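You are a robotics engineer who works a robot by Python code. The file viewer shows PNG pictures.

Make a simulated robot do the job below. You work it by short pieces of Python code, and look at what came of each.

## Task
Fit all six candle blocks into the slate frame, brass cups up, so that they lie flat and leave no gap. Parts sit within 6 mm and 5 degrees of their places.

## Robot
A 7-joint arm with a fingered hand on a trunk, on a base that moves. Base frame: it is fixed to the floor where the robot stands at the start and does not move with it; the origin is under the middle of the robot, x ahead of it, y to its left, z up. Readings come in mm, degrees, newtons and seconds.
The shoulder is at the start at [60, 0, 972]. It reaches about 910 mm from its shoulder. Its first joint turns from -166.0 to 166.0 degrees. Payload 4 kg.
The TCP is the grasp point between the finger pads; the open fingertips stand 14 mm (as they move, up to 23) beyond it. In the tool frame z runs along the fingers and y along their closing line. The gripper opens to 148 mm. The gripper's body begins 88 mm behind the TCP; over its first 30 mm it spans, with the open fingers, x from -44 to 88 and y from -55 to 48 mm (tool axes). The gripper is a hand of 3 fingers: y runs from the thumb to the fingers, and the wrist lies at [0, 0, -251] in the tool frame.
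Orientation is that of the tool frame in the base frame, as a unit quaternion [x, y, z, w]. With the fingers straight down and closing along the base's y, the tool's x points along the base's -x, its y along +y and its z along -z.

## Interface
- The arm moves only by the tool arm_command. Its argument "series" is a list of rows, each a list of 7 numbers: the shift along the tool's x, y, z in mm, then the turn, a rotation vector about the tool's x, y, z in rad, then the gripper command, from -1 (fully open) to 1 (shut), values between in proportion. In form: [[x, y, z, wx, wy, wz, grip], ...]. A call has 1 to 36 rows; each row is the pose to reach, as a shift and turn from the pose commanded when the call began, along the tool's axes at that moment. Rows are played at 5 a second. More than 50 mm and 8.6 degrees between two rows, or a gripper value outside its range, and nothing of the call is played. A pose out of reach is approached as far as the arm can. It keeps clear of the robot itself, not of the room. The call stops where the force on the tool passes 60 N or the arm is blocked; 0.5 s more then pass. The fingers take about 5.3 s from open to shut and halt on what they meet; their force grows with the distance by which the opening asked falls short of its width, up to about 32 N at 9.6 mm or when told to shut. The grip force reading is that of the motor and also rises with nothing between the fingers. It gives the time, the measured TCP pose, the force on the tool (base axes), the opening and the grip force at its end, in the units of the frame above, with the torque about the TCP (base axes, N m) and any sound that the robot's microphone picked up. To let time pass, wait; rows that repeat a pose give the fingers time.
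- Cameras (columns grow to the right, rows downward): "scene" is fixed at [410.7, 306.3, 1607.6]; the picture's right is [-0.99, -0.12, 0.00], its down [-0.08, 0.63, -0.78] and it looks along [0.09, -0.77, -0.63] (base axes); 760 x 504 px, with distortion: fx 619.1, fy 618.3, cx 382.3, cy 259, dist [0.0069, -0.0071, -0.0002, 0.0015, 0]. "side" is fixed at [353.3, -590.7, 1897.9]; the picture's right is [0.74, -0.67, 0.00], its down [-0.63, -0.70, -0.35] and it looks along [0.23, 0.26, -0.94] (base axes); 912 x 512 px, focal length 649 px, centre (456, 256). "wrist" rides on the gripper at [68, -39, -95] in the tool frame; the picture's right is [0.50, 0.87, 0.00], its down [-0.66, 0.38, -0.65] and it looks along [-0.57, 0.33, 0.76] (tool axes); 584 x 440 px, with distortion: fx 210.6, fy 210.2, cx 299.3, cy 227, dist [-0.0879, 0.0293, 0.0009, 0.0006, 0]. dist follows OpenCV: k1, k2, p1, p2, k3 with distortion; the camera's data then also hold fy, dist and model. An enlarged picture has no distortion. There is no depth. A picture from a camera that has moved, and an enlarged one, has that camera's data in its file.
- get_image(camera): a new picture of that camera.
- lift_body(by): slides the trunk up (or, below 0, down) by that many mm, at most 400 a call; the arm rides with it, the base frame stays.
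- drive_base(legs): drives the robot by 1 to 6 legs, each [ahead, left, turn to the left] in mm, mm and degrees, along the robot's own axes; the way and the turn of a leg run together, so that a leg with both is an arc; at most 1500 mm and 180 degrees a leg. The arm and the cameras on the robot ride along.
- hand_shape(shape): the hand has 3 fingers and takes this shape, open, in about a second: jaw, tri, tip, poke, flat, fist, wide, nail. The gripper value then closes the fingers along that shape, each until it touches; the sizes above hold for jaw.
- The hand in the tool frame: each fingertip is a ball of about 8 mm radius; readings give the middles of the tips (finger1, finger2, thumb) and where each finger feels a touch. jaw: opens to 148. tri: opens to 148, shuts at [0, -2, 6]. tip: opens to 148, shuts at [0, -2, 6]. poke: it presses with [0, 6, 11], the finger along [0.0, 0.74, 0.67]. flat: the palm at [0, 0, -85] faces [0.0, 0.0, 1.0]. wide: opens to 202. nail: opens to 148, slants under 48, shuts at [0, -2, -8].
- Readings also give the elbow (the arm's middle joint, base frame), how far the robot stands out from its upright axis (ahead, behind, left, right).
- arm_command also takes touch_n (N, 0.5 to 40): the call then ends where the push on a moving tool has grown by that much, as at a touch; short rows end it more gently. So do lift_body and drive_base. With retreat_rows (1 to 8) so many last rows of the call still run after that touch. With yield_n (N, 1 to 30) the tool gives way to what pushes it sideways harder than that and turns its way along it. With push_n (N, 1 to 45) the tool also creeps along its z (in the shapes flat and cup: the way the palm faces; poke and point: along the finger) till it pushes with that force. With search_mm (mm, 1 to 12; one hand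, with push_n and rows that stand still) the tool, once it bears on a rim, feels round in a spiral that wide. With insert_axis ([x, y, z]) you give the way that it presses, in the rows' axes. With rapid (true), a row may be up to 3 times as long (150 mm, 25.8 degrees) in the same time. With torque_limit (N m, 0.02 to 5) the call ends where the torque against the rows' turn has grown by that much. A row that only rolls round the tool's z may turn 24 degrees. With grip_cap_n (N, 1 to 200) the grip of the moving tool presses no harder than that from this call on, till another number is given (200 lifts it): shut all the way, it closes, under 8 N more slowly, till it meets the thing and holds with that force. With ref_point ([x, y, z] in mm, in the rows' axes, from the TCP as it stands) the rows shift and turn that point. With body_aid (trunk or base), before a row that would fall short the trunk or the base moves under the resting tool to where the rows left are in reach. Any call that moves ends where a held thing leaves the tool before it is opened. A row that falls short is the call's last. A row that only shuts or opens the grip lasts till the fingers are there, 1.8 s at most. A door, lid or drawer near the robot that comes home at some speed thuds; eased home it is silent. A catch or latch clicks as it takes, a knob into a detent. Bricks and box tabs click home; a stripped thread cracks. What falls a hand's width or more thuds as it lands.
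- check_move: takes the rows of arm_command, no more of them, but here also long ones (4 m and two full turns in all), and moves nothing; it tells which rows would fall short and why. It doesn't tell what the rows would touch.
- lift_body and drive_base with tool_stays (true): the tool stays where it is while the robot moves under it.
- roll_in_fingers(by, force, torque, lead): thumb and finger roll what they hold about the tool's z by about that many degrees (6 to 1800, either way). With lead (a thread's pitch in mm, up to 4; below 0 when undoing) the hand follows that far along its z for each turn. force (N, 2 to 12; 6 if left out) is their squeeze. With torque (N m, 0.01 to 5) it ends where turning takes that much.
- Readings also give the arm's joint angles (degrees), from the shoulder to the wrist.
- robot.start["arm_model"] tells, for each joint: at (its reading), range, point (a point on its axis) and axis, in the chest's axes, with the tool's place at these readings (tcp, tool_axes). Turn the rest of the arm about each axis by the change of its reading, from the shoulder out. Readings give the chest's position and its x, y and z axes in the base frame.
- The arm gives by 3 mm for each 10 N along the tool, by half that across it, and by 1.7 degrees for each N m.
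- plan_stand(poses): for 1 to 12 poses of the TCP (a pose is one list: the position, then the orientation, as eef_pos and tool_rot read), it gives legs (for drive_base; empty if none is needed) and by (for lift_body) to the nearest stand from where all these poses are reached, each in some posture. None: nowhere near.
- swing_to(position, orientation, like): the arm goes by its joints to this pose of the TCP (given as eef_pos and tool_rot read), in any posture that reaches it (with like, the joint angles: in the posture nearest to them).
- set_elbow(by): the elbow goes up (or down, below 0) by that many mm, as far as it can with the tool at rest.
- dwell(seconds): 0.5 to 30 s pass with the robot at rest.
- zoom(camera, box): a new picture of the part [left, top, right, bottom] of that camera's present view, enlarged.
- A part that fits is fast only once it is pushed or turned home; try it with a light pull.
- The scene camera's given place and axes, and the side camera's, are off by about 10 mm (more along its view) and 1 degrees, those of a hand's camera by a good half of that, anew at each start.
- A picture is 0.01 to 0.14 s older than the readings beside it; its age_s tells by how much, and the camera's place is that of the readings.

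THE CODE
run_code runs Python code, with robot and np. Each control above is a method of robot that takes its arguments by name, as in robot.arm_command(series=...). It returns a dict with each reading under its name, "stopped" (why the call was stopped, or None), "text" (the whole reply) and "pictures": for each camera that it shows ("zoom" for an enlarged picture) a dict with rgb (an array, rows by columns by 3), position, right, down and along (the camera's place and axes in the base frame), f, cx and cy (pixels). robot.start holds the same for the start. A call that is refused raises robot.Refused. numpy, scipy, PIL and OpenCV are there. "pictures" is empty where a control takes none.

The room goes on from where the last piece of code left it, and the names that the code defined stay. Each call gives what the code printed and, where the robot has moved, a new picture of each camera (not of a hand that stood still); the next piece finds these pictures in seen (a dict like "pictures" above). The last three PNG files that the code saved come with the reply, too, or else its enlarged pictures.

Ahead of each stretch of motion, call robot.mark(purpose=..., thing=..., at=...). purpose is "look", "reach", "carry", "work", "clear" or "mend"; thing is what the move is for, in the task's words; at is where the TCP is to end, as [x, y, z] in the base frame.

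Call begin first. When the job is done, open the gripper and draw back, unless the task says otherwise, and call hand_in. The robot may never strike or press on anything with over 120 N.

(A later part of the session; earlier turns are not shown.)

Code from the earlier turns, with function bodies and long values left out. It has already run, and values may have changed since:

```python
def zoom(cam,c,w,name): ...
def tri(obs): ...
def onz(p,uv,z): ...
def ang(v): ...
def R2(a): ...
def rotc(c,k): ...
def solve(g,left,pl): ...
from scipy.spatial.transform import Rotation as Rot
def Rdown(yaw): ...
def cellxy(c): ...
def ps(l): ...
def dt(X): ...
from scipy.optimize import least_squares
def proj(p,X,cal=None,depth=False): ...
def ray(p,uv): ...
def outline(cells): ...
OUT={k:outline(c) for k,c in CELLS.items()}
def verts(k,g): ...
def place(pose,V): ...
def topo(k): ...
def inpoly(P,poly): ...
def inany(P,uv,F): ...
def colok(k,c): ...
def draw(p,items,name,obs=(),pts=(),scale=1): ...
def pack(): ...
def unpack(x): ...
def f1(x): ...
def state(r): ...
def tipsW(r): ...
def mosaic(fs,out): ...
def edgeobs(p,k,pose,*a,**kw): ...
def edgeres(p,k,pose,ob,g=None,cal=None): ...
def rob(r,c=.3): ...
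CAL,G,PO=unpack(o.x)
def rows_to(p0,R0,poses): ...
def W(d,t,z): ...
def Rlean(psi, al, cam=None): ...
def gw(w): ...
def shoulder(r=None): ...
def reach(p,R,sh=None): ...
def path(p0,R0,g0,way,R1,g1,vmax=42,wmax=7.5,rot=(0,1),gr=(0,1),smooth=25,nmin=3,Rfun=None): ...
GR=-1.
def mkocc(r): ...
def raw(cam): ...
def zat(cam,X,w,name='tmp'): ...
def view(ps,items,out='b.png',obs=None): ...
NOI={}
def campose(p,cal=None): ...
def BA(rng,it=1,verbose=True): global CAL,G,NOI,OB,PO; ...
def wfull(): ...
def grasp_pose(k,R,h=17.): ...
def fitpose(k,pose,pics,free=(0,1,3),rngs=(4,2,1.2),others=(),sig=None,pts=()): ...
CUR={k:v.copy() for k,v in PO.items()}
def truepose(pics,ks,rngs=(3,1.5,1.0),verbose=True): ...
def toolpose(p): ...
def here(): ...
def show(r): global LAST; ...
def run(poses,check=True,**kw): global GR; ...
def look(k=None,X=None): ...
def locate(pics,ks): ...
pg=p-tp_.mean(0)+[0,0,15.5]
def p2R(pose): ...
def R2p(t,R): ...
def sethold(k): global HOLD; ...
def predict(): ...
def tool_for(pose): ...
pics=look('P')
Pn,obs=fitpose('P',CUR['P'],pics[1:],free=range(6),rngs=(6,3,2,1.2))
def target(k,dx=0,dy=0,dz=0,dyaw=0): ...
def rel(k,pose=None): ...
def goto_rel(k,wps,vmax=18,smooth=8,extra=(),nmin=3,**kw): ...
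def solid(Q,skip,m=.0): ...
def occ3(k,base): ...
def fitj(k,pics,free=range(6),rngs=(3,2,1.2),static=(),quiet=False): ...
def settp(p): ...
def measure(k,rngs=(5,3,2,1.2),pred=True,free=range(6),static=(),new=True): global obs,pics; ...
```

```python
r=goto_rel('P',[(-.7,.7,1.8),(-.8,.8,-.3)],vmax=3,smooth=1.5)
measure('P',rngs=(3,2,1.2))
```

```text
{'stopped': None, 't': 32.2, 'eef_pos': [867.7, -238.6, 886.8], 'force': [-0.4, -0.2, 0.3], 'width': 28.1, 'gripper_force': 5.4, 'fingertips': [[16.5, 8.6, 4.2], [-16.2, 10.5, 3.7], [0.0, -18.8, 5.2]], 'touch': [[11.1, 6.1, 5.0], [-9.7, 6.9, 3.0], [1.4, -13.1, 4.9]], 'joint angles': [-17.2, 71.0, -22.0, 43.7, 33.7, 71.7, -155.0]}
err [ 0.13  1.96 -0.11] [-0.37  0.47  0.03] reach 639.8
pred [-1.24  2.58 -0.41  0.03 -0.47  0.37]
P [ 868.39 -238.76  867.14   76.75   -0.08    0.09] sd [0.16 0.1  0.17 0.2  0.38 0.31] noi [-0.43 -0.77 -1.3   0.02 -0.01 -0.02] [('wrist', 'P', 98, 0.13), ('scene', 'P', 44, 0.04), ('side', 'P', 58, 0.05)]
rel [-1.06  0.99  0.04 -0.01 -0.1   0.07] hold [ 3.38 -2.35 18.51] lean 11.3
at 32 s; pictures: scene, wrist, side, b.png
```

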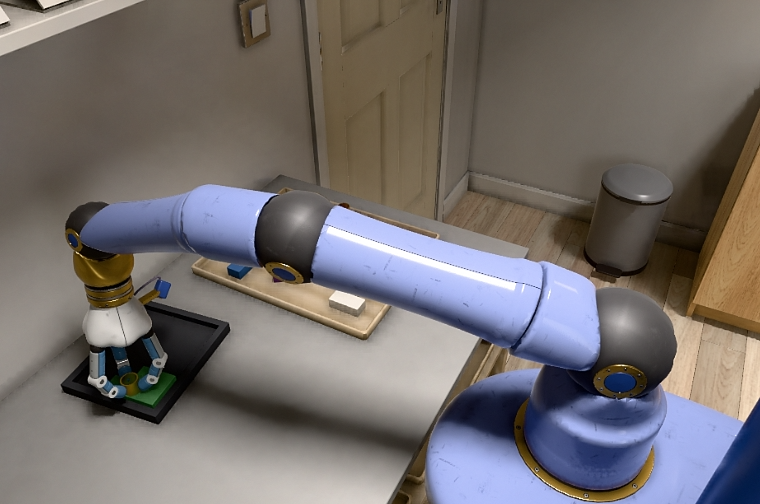

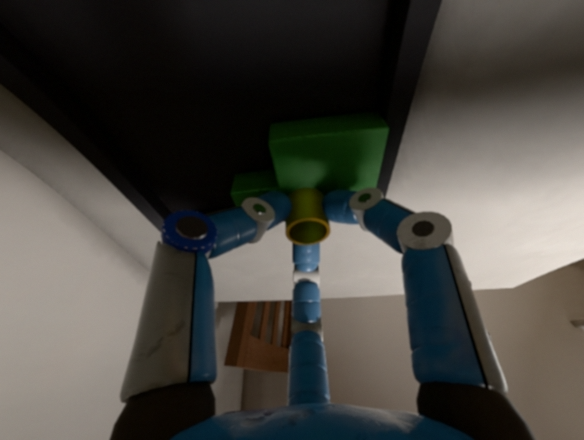

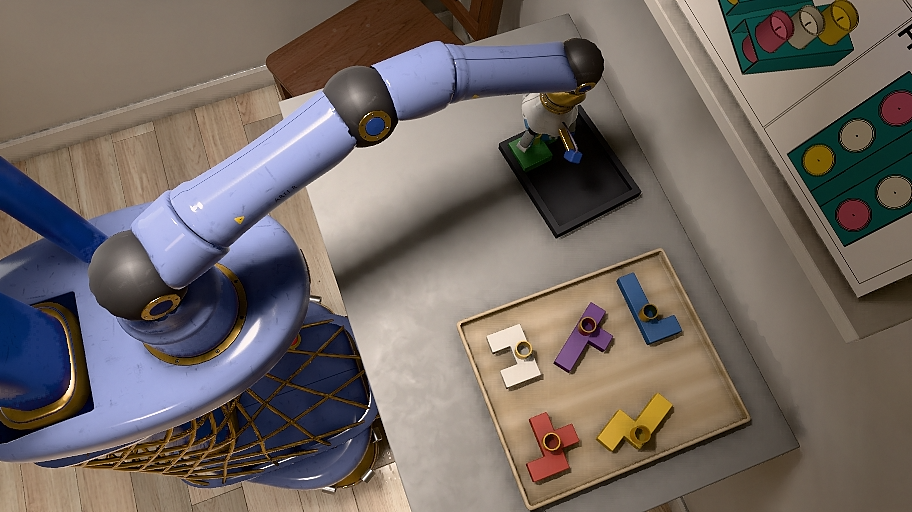

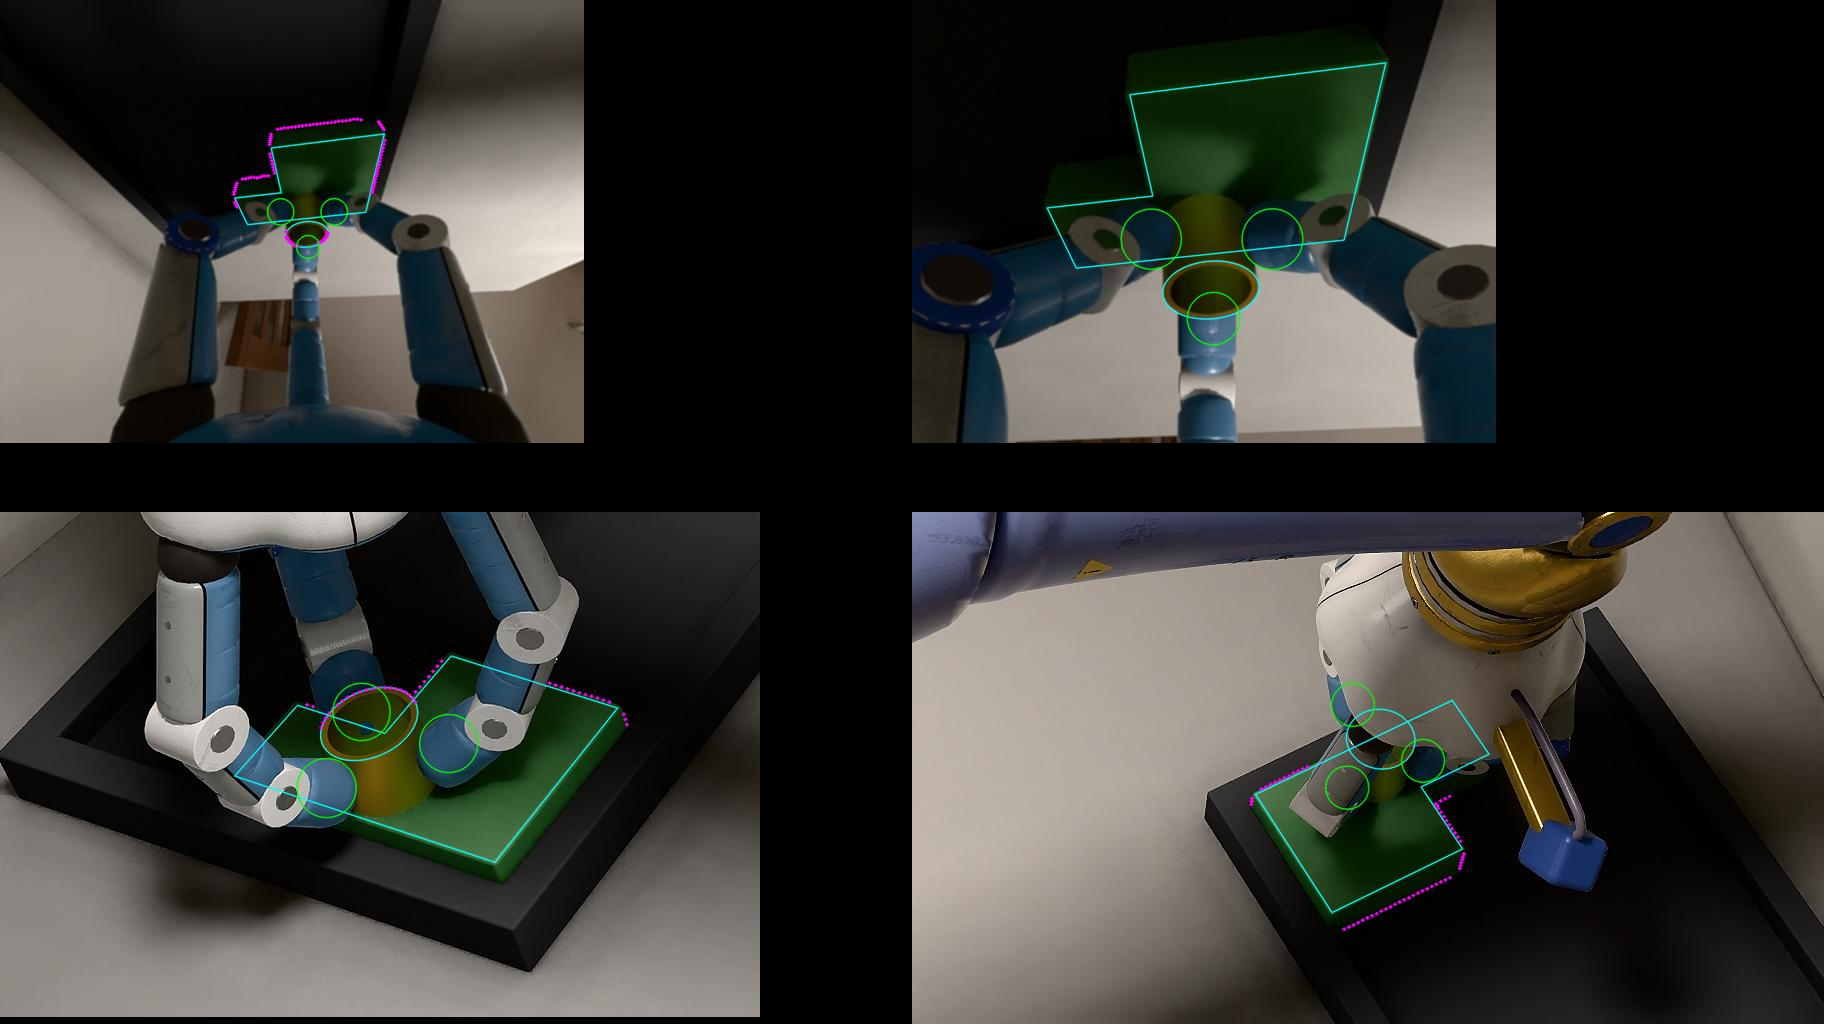

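```python
def cupaxis():
    z=HOLD[1].apply([0,0,1]);return HOLD[0]+z*(5-HOLD[0][2])/z[2]
print(cupaxis())
def release_rows(up=32,w=40):
    p,R=here()
    return [(p,R,gw(w))]
def leave_and_reach(k,Rg,name,prev,h=15.5,via=(),Rfun=None,zc=34):
    global pg
    pg=CUR[k][:3]+[0,0,h]-Rg.apply([0,0,6]);pp=pg+[0,0,26]+Rg.apply([0,0,-3])
    p,R=here()
    robot.mark(purpose='clear',thing=prev,at=(p+[0,0,zc]).tolist())
    r=run([(p,R,gw(42))],check=False);LAST['tp']=(p,R)
    ps_=path(p,R,GR,[p+[0,0,zc+6]+R.apply([0,0,-4]),*via,pp+W(-4,0,14),pp],Rg,gw(42),vmax=40,rot=(.12,.92),smooth=14,Rfun=Rfun)
    print(len(ps_),'reach grasp',reach(pg,Rg),'max',max(reach(a,b) for a,b,_ in ps_))
    robot.mark(purpose='reach',thing=name,at=pg.tolist())
    return run(ps_)
Rg=Rlean(108,18.5)
pg=CUR['L'][:3]+[0,0,15.5]-Rg.apply([0,0,6]);print(reach(pg,Rg))
p,R=here();pp=pg+[0,0,26]+Rg.apply([0,0,-3])
ps_=path(p,R,GR,[p+[0,0,44],W(905,-130,945),pp+W(-4,0,14),pp],Rg,gw(42),vmax=40,rot=(.12,.92),smooth=14);print([round(reach(a,b)) for a,b,_ in ps_],np.degrees((Rg*R.inv()).as_rotvec()))
```

```text
[ 1.46 -0.47  5.  ]
654.5626099813188
[640, 640, 637, 627, 618, 609, 601, 594, 587, 582, 577, 573, 570, 569, 568, 569, 572, 578, 584, 592, 601, 611, 621, 633, 643, 651, 654] [  -6.15  -10.14 -163.79]
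at 32 s; pictures: none, as the robot has not moved
```

```python
r=leave_and_reach('L',Rg,'blue candle block','green candle block',via=[W(905,-130,945)])
GC=np.array([1.2,-.5,6])
def pregrasp(k,others=()):
    global pics
    pics=look(k);locate(pics[:1],[k,*others]);view(pics,[(k,CUR[k])])
def checkframe(ks,fr=True):
    global fp
    X=CUR['fr'][:3];fp=[zat('scene',X,200),zat('side',X,260)];ob=[]
    if fr:
        old=CUR['fr'].copy();ob+=fitj('fr',fp,(0,1,3),(2,1.2),quiet=True);print('frame moved',(CUR['fr']-PO['fr'])[[0,1,3]])
    for k in ks:
        ob+=fitj(k,fp,(0,1,3),(2,1.2),quiet=True);print(k,rel(k))
    view(fp,[(k,CUR[k]) for k in ks],'c.png',ob)
def seat(k): CUR[k][2]=target(k)[2];CUR[k][4:]=0
seat('P');pregrasp('L');checkframe('P')
```

```text
{'stopped': None, 't': 33.6, 'eef_pos': [867.8, -238.4, 886.8], 'force': [-0.5, -0.3, 0.7], 'mean force': [-0.13, -0.23, 0.21], 'width': 42.2, 'gripper_force': 0.0, 'fingertips': [[23.7, 14.9, 6.2], [-25.1, 14.1, 5.6], [0.0, -29.3, 5.3]], 'touch': [None, None, [-0.2, -30.4, 15.3]], 'joint angles': [-17.2, 71.0, -22.0, 43.7, 33.7, 71.7, -155.0]}
err [ 0.15  1.8  -0.14] [0.03 0.01 0.  ] reach 639.9
27 reach grasp 654.6186148028913 max 653.9338667584616
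{'stopped': None, 't': 39.5, 'eef_pos': [779.0, -596.2, 914.1], 'force': [0.4, -0.1, 0.7], 'width': 42.8, 'gripper_force': 0.1, 'fingertips': [[23.7, 14.9, 6.2], [-25.1, 14.1, 5.6], [0.0, -29.3, 5.3]], 'joint angles': [-1.6, 81.8, -62.2, 32.4, 48.7, 69.9, -12.3]}
err [ 0.51 -0.47 -1.84] [ 0.34 -0.16  0.12] reach 654.2
noise [-0.25  0.43 -0.99 -0.01 -0.11  0.03] true-read [-0.45  0.63  0.9 ] [('L', 170, 0.14)]
frame moved [-0.    0.06 -0.01]
P [-1.06  0.98  0.   -0.02  0.    0.  ]
at 39 s; pictures: scene, wrist, side, b.png, c.png
```

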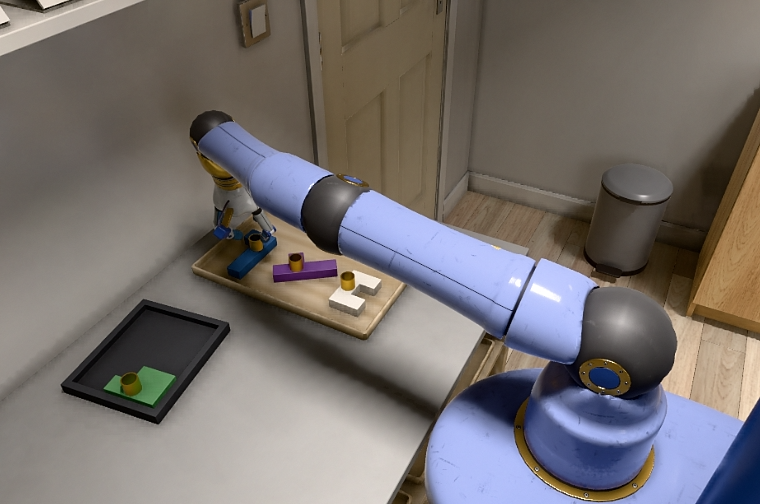

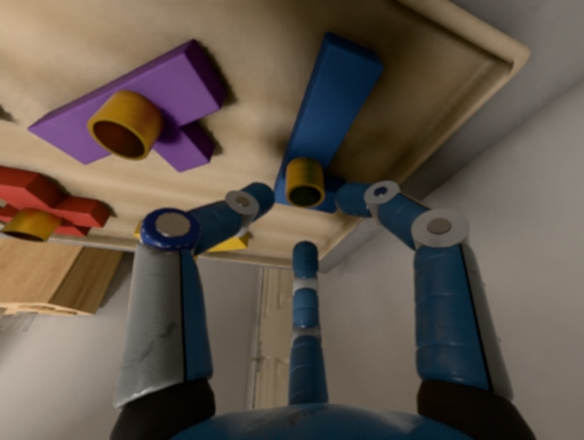

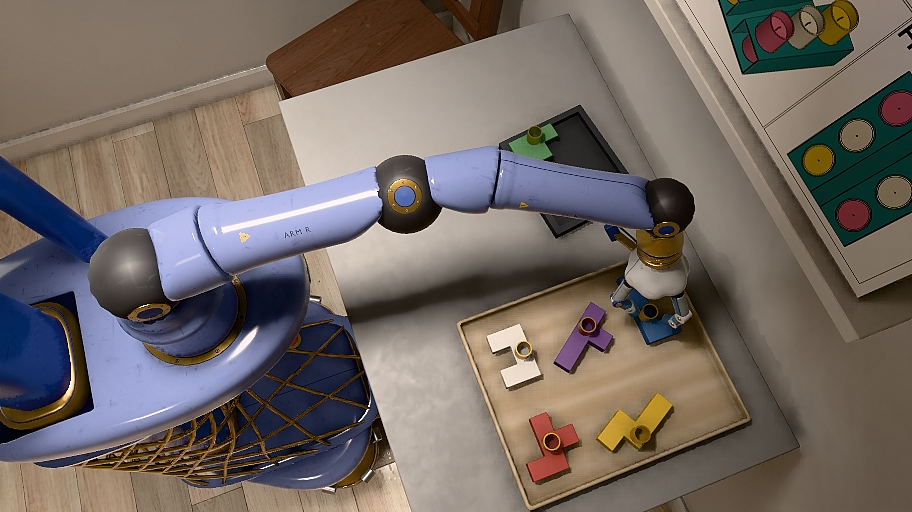

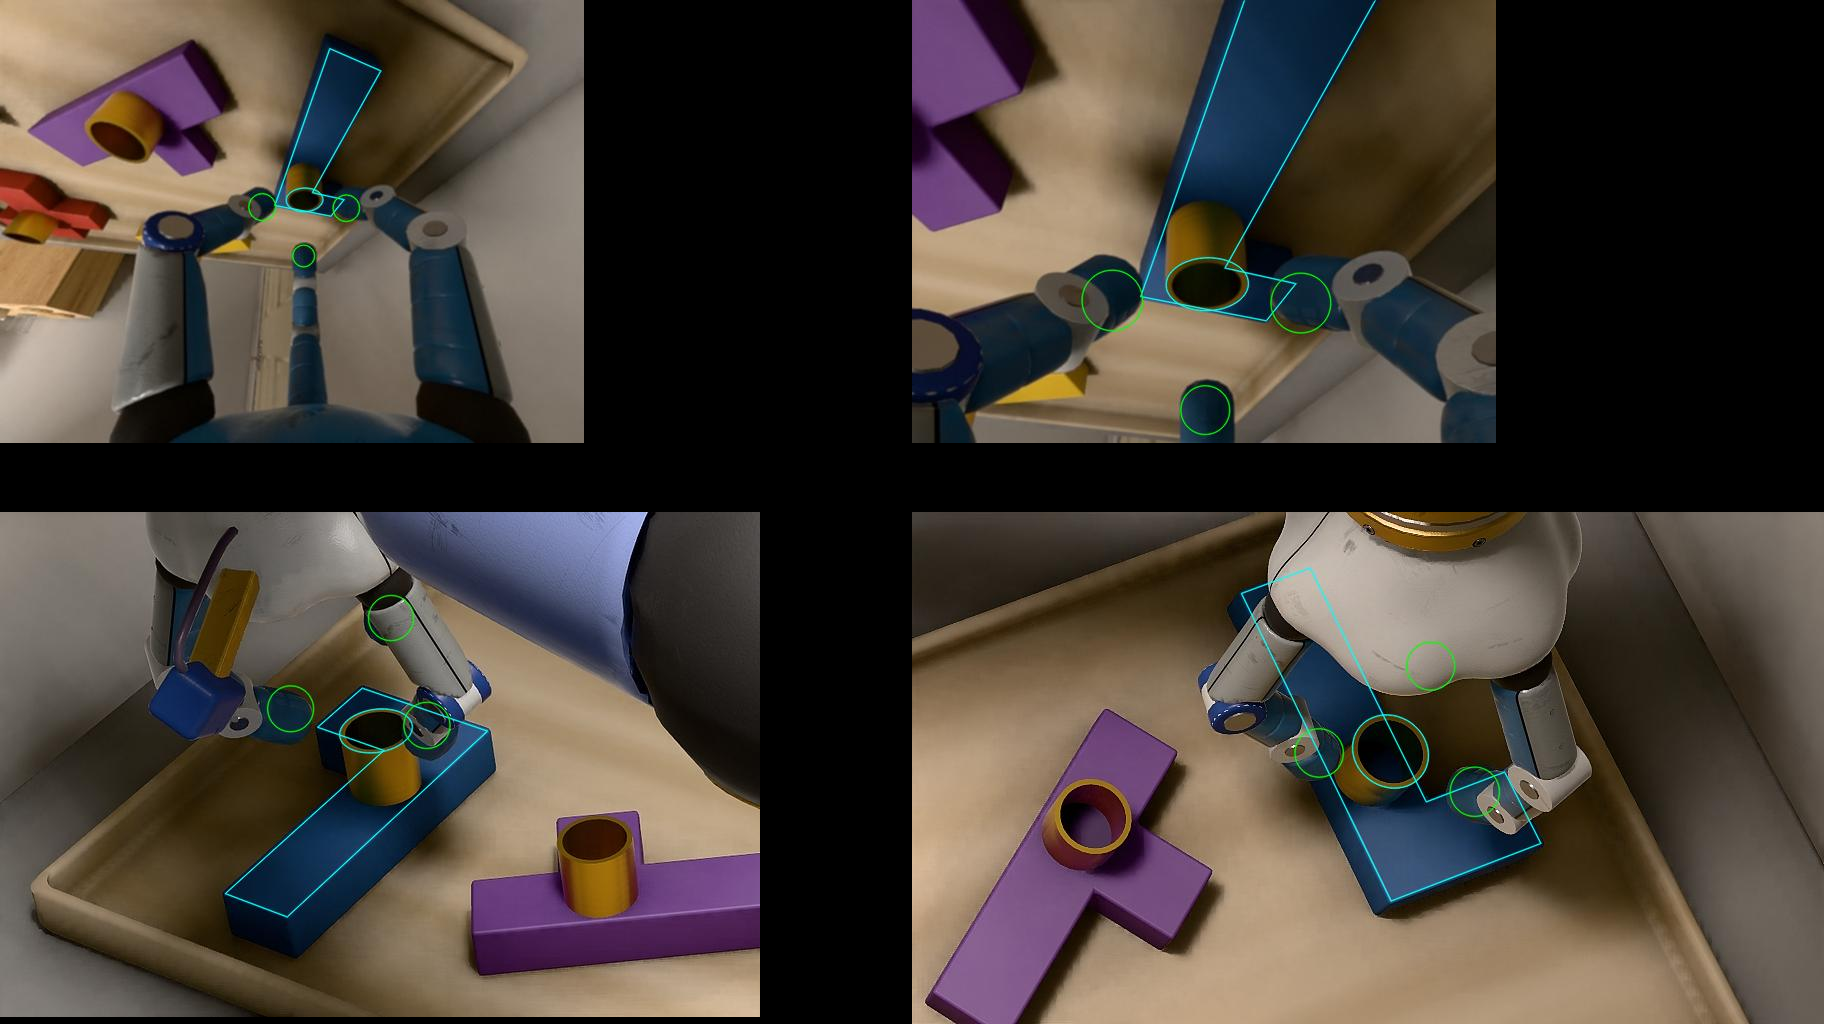

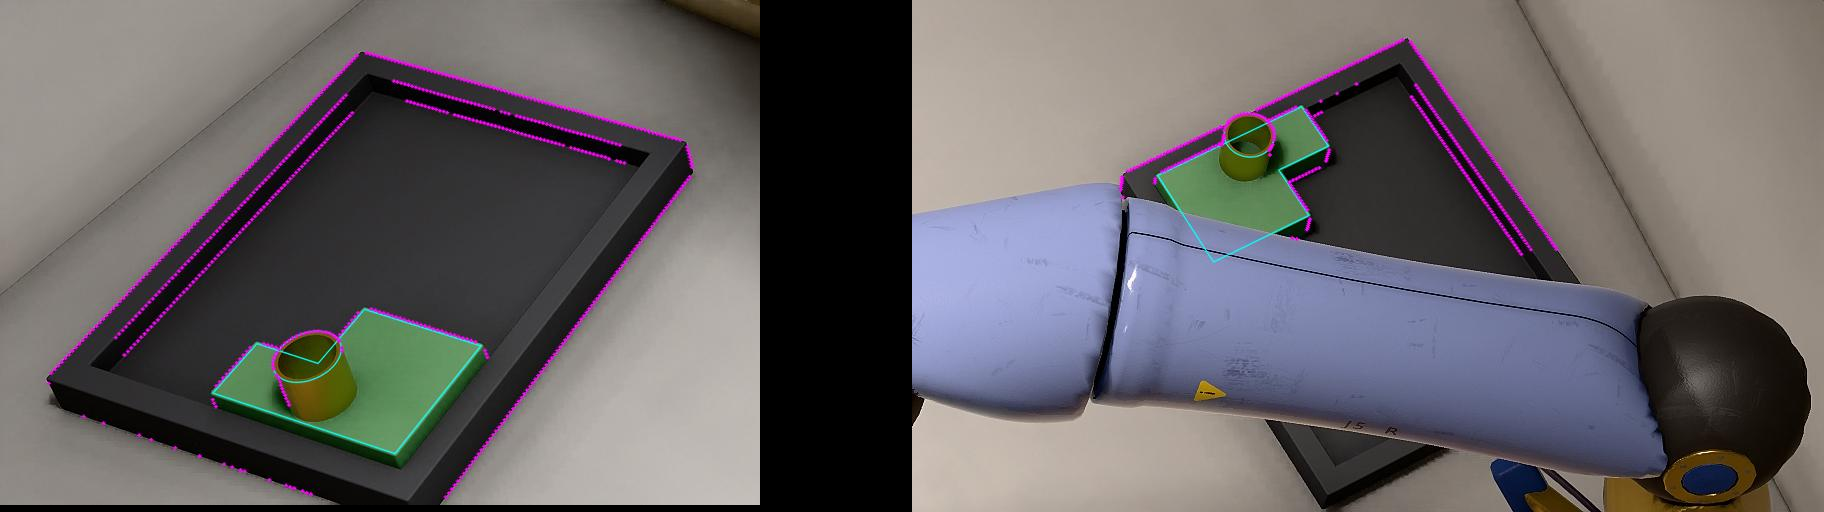

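```python
def grasp(k,Rg,h=15.8):
    pg=CUR[k][:3]+[0,0,h]-Rg.apply(GC);p,R=here()
    ps_=path(p,R,GR,[pg+[0,0,18],pg+[0,0,.4]],Rg,gw(37),vmax=14,smooth=8,gr=(.5,1))
    ps_+=[(pg,Rg,gw(30)),(pg,Rg,gw(22)),(pg,Rg,gw(22))]
    return run(ps_,grip_cap_n=5)
r=grasp('L',Rg)
measure('L',rngs=(3,2,1.2),pred=False)
```

```text
{'stopped': None, 't': 42.3, 'eef_pos': [776.7, -598.7, 884.6], 'force': [0.1, 0.2, 0.5], 'mean force': [-0.09, -0.13, -0.16], 'width': 27.9, 'gripper_force': 5.9, 'fingertips': [[16.3, 10.1, 5.3], [-16.2, 8.9, 4.9], [-0.3, -20.5, 5.7]], 'touch': [[11.2, 6.1, 5.2], [-10.8, 5.9, 2.9], [-1.3, -14.1, 5.4]], 'joint angles': [-1.9, 83.8, -61.3, 33.7, 48.6, 66.6, -12.3]}
err [-1.77  0.21 -0.47] [-0.07 -0.26  0.3 ] reach 651.7
L [ 776.28 -598.55  863.89  -20.42    0.04    0.06] sd [0.12 0.13 0.2  0.13 0.18 0.24] noi [-0.26 -0.27  0.18 -0.03 -0.02  0.03] [('wrist', 'L', 104, 0.1), ('scene', 'L', 130, 0.04), ('side', 'L', 66, 0.08)]
rel [ -68.28 -220.22   -3.2   -97.16    0.03    0.07] hold [ 4.33 -3.34 20.56] lean 18.6
at 42 s; pictures: scene, wrist, side, b.png
```

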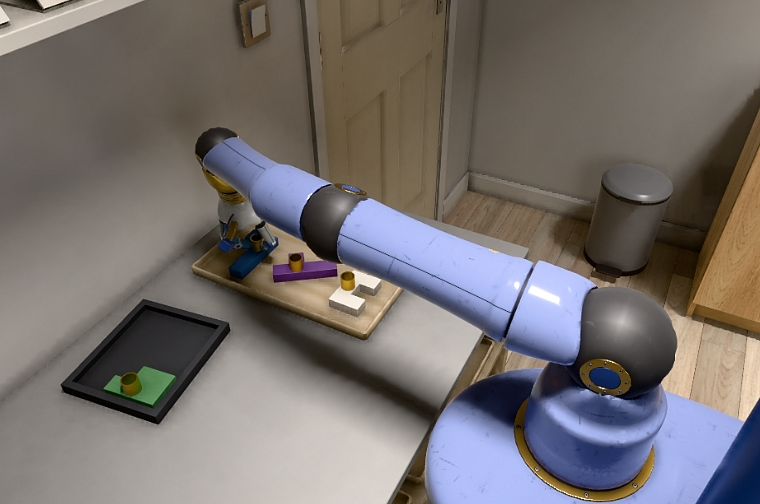

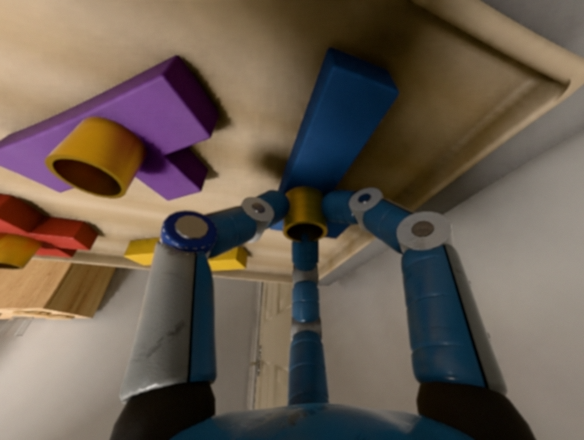

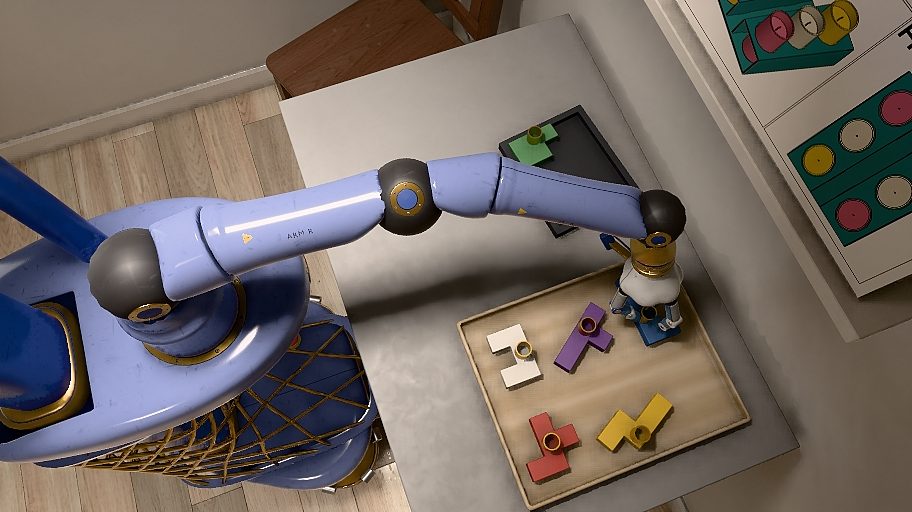

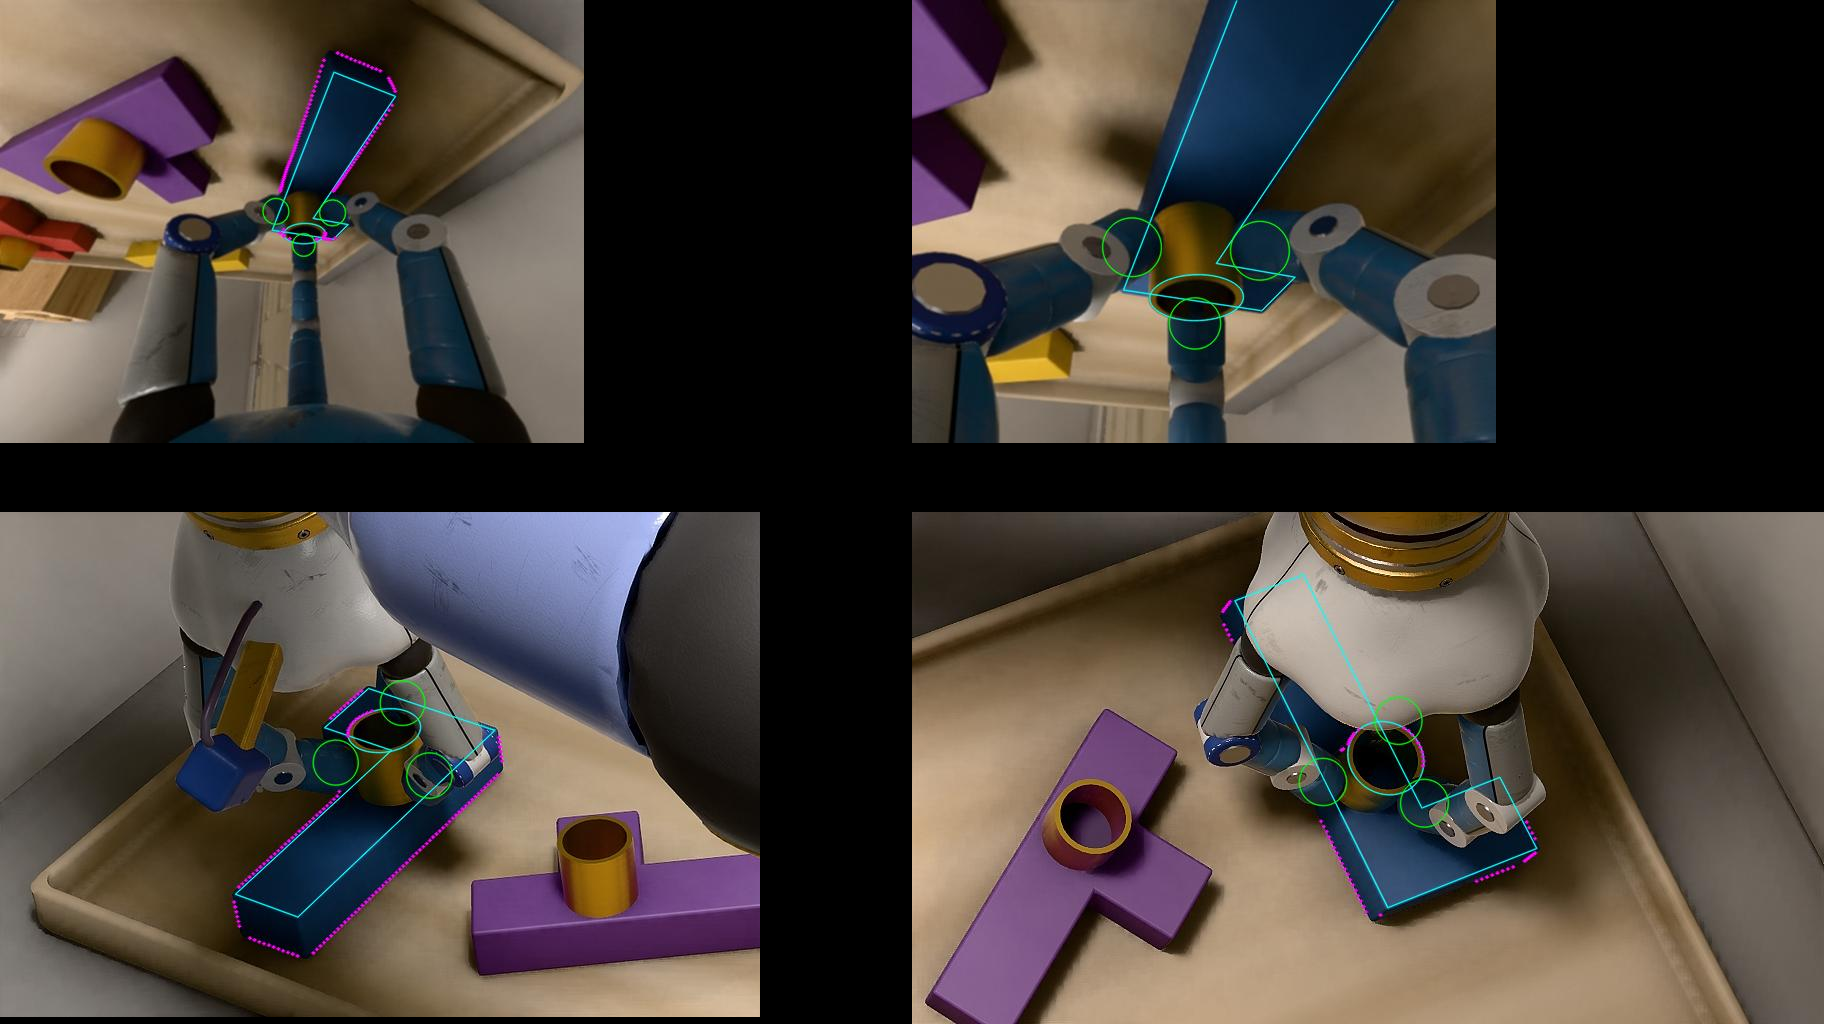

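```python
def carry(k,name,end,lift=42,via=(),turn=None,rot=(.15,.95)):
    p,R=here();p1,R1=tool_for(target(k,*end));Rf=None
    if turn is not None:
        rest=(R1*(Rot.from_euler('z',turn,degrees=True)*R).inv()).as_rotvec()
        Rf=lambda s:Rot.from_rotvec(rest*s)*Rot.from_euler('z',turn*s,degrees=True)*R
    ps_=path(p,R,GR,[p+[0,0,lift],*via,np.r_[p1[:2],max(p1[2]+6,p[2]+lift)],p1],R1,GR,vmax=32,wmax=7.2,rot=rot,smooth=18,Rfun=Rf)
    print(len(ps_),[round(reach(a,b)) for a,b,_ in ps_])
    robot.mark(purpose='carry',thing=name,at=tool_for(target(k))[0].tolist())
    return run(ps_)
r=carry('L','blue candle block',(-5,5,26))
measure('L',rngs=(8,5,3,2,1.2))
```

```text
19 [651, 651, 649, 641, 633, 625, 619, 614, 610, 607, 605, 605, 605, 607, 610, 614, 618, 620, 620]
{'stopped': None, 't': 46.6, 'eef_pos': [889.2, -394.9, 912.1], 'force': [0.1, 0.0, -1.1], 'width': 28.3, 'gripper_force': 4.8, 'fingertips': [[16.0, 9.0, 5.4], [-16.2, 8.9, 4.9], [-0.3, -20.5, 5.7]], 'touch': [[10.8, 5.2, 5.9], [-11.7, 6.7, 2.4], [-0.9, -13.4, 6.2]], 'joint angles': [-12.1, 67.8, -34.8, 52.3, 50.2, 55.5, -109.8]}
err [ 2.92 -1.29 -1.34] [ 0.05 -0.03 -0.41] reach 623.8
pred [-1.85  4.42 24.66 -0.41  0.06 -0.02]
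L [ 892.56 -396.8   891.37   77.62   -0.23   -2.17] sd [0.17 0.17 0.2  0.15 0.35 0.16] noi [-1.16 -0.73  0.28 -0.03  0.01 -0.04] [('wrist', 'L', 111, 0.1), ('scene', 'L', 143, 0.05), ('side', 'L', 13, 0.06)]
rel [-1.35  2.82 24.27  0.87  0.27 -2.16] hold [ 3.9  -3.71 20.27] lean 16.6
at 47 s; pictures: scene, wrist, side, b.png
```

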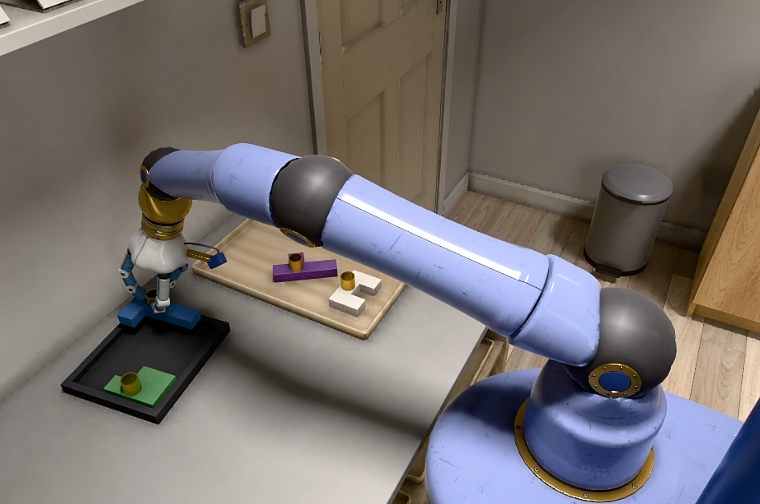

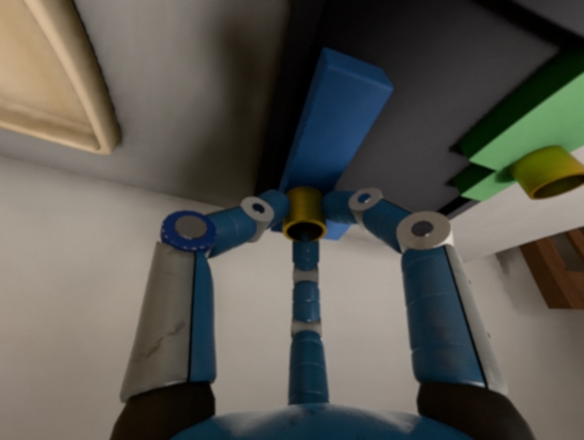

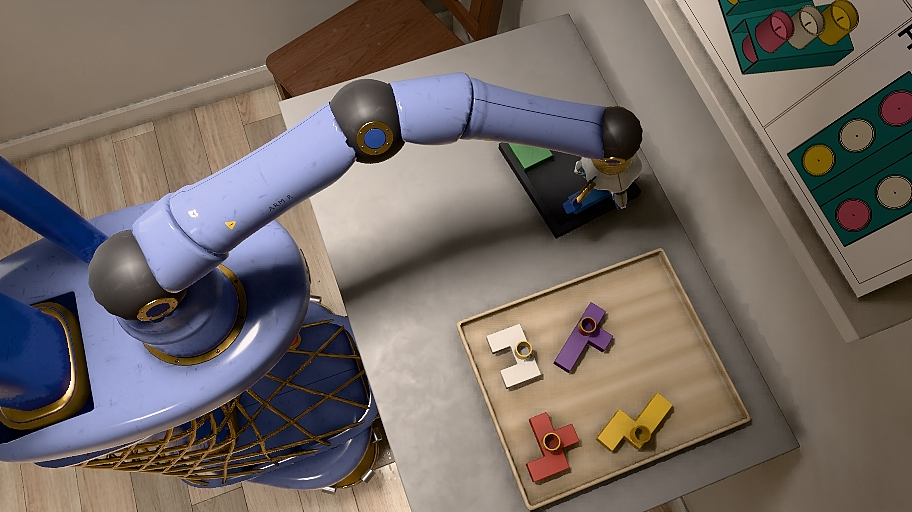

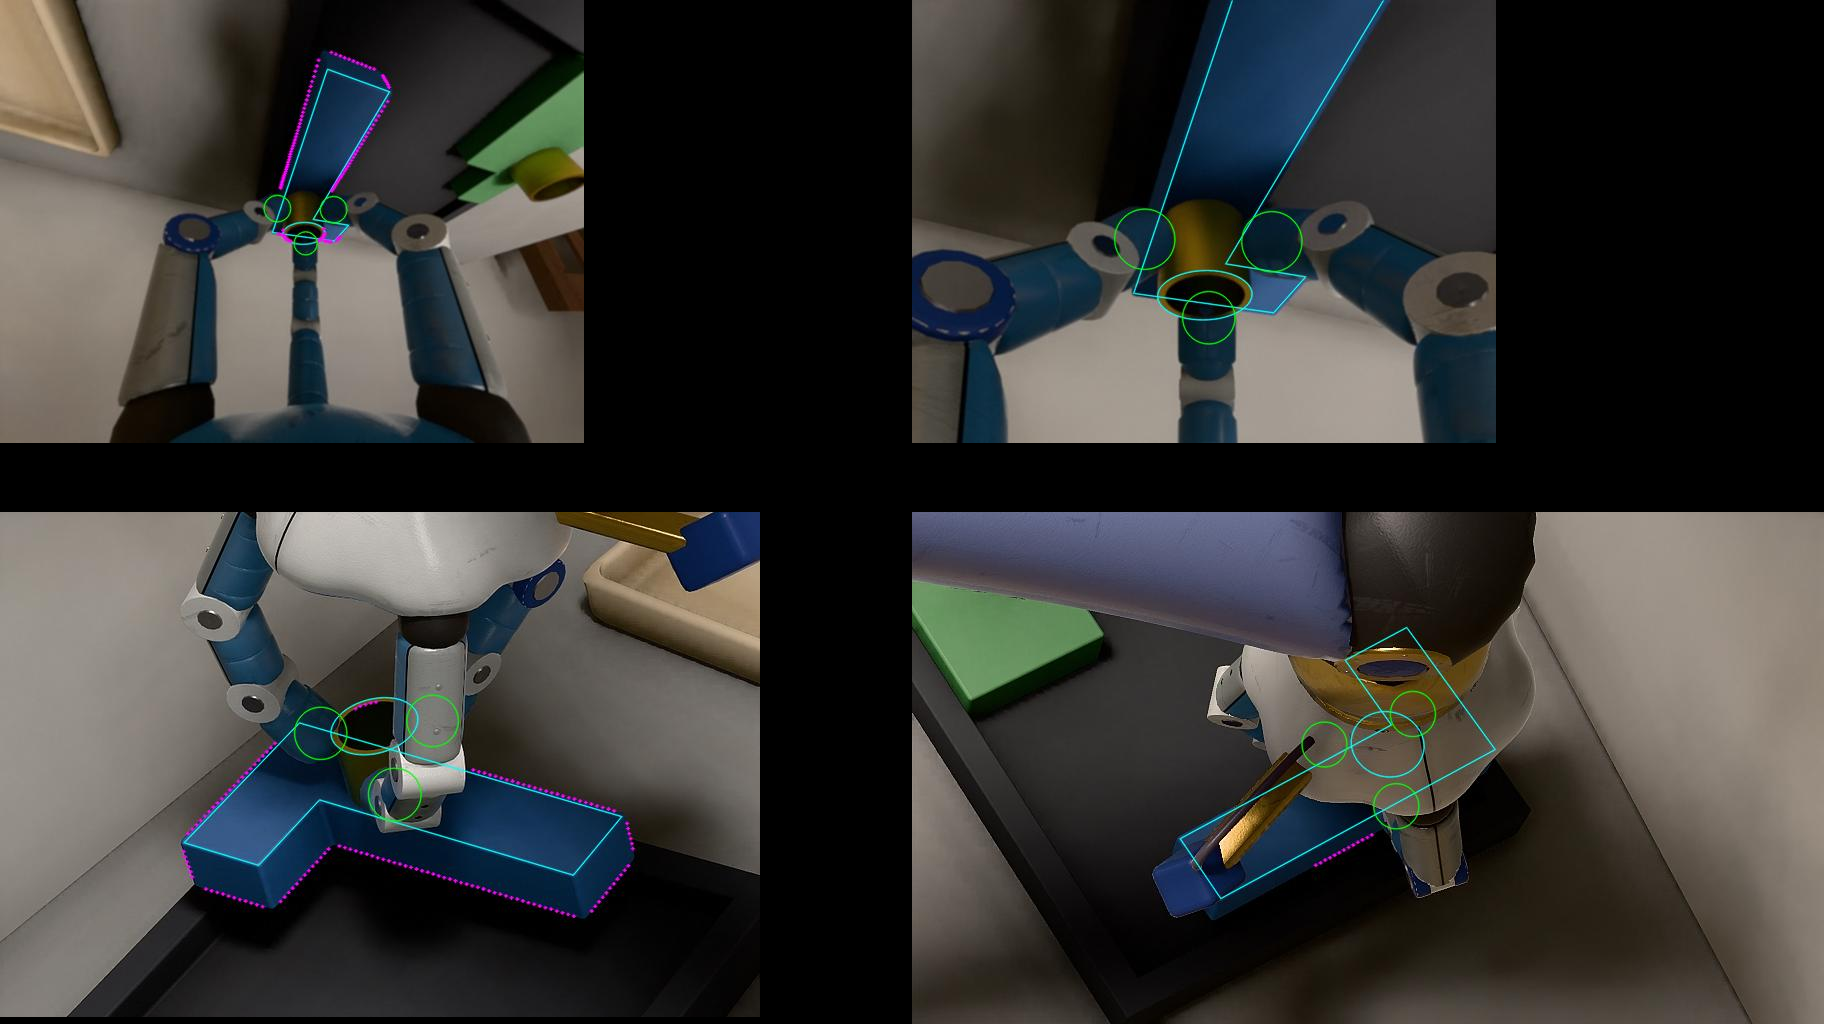

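```python
r=goto_rel('L',[(-2,2.2,14),(-1.8,1.8,3)],vmax=10,smooth=4)
measure('L',rngs=(3,2,1.2))
```

```text
{'stopped': None, 't': 48.0, 'eef_pos': [888.9, -395.4, 891.9], 'force': [-0.5, 0.7, -0.7], 'width': 28.3, 'gripper_force': 5.0, 'fingertips': [[16.0, 9.0, 5.4], [-16.2, 8.9, 4.9], [-0.3, -20.5, 5.7]], 'touch': [[10.9, 4.9, 5.7], [-11.5, 6.7, 2.8], [-1.1, -14.6, 6.0]], 'joint angles': [-11.5, 71.2, -35.1, 48.5, 48.9, 57.1, -107.0]}
err [0.51 2.08 1.35] [-0.16  0.09  0.41] reach 632.7
pred [-1.79  3.88  4.35  0.41 -0.17  0.05]
L [ 889.88 -395.41  872.82   77.08    0.29    0.13] sd [0.18 0.2  0.23 0.16 0.38 0.16] noi [ 0.26 -0.14 -3.06  0.02 -0.03  0.01] [('wrist', 'L', 77, 0.09), ('scene', 'L', 142, 0.04), ('side', 'L', 11, 0.13)]
rel [-4.28  3.56  5.73  0.34  0.25  0.19] hold [ 3.89 -3.42 20.45] lean 16.5
at 48 s; pictures: scene, wrist, side, b.png
```

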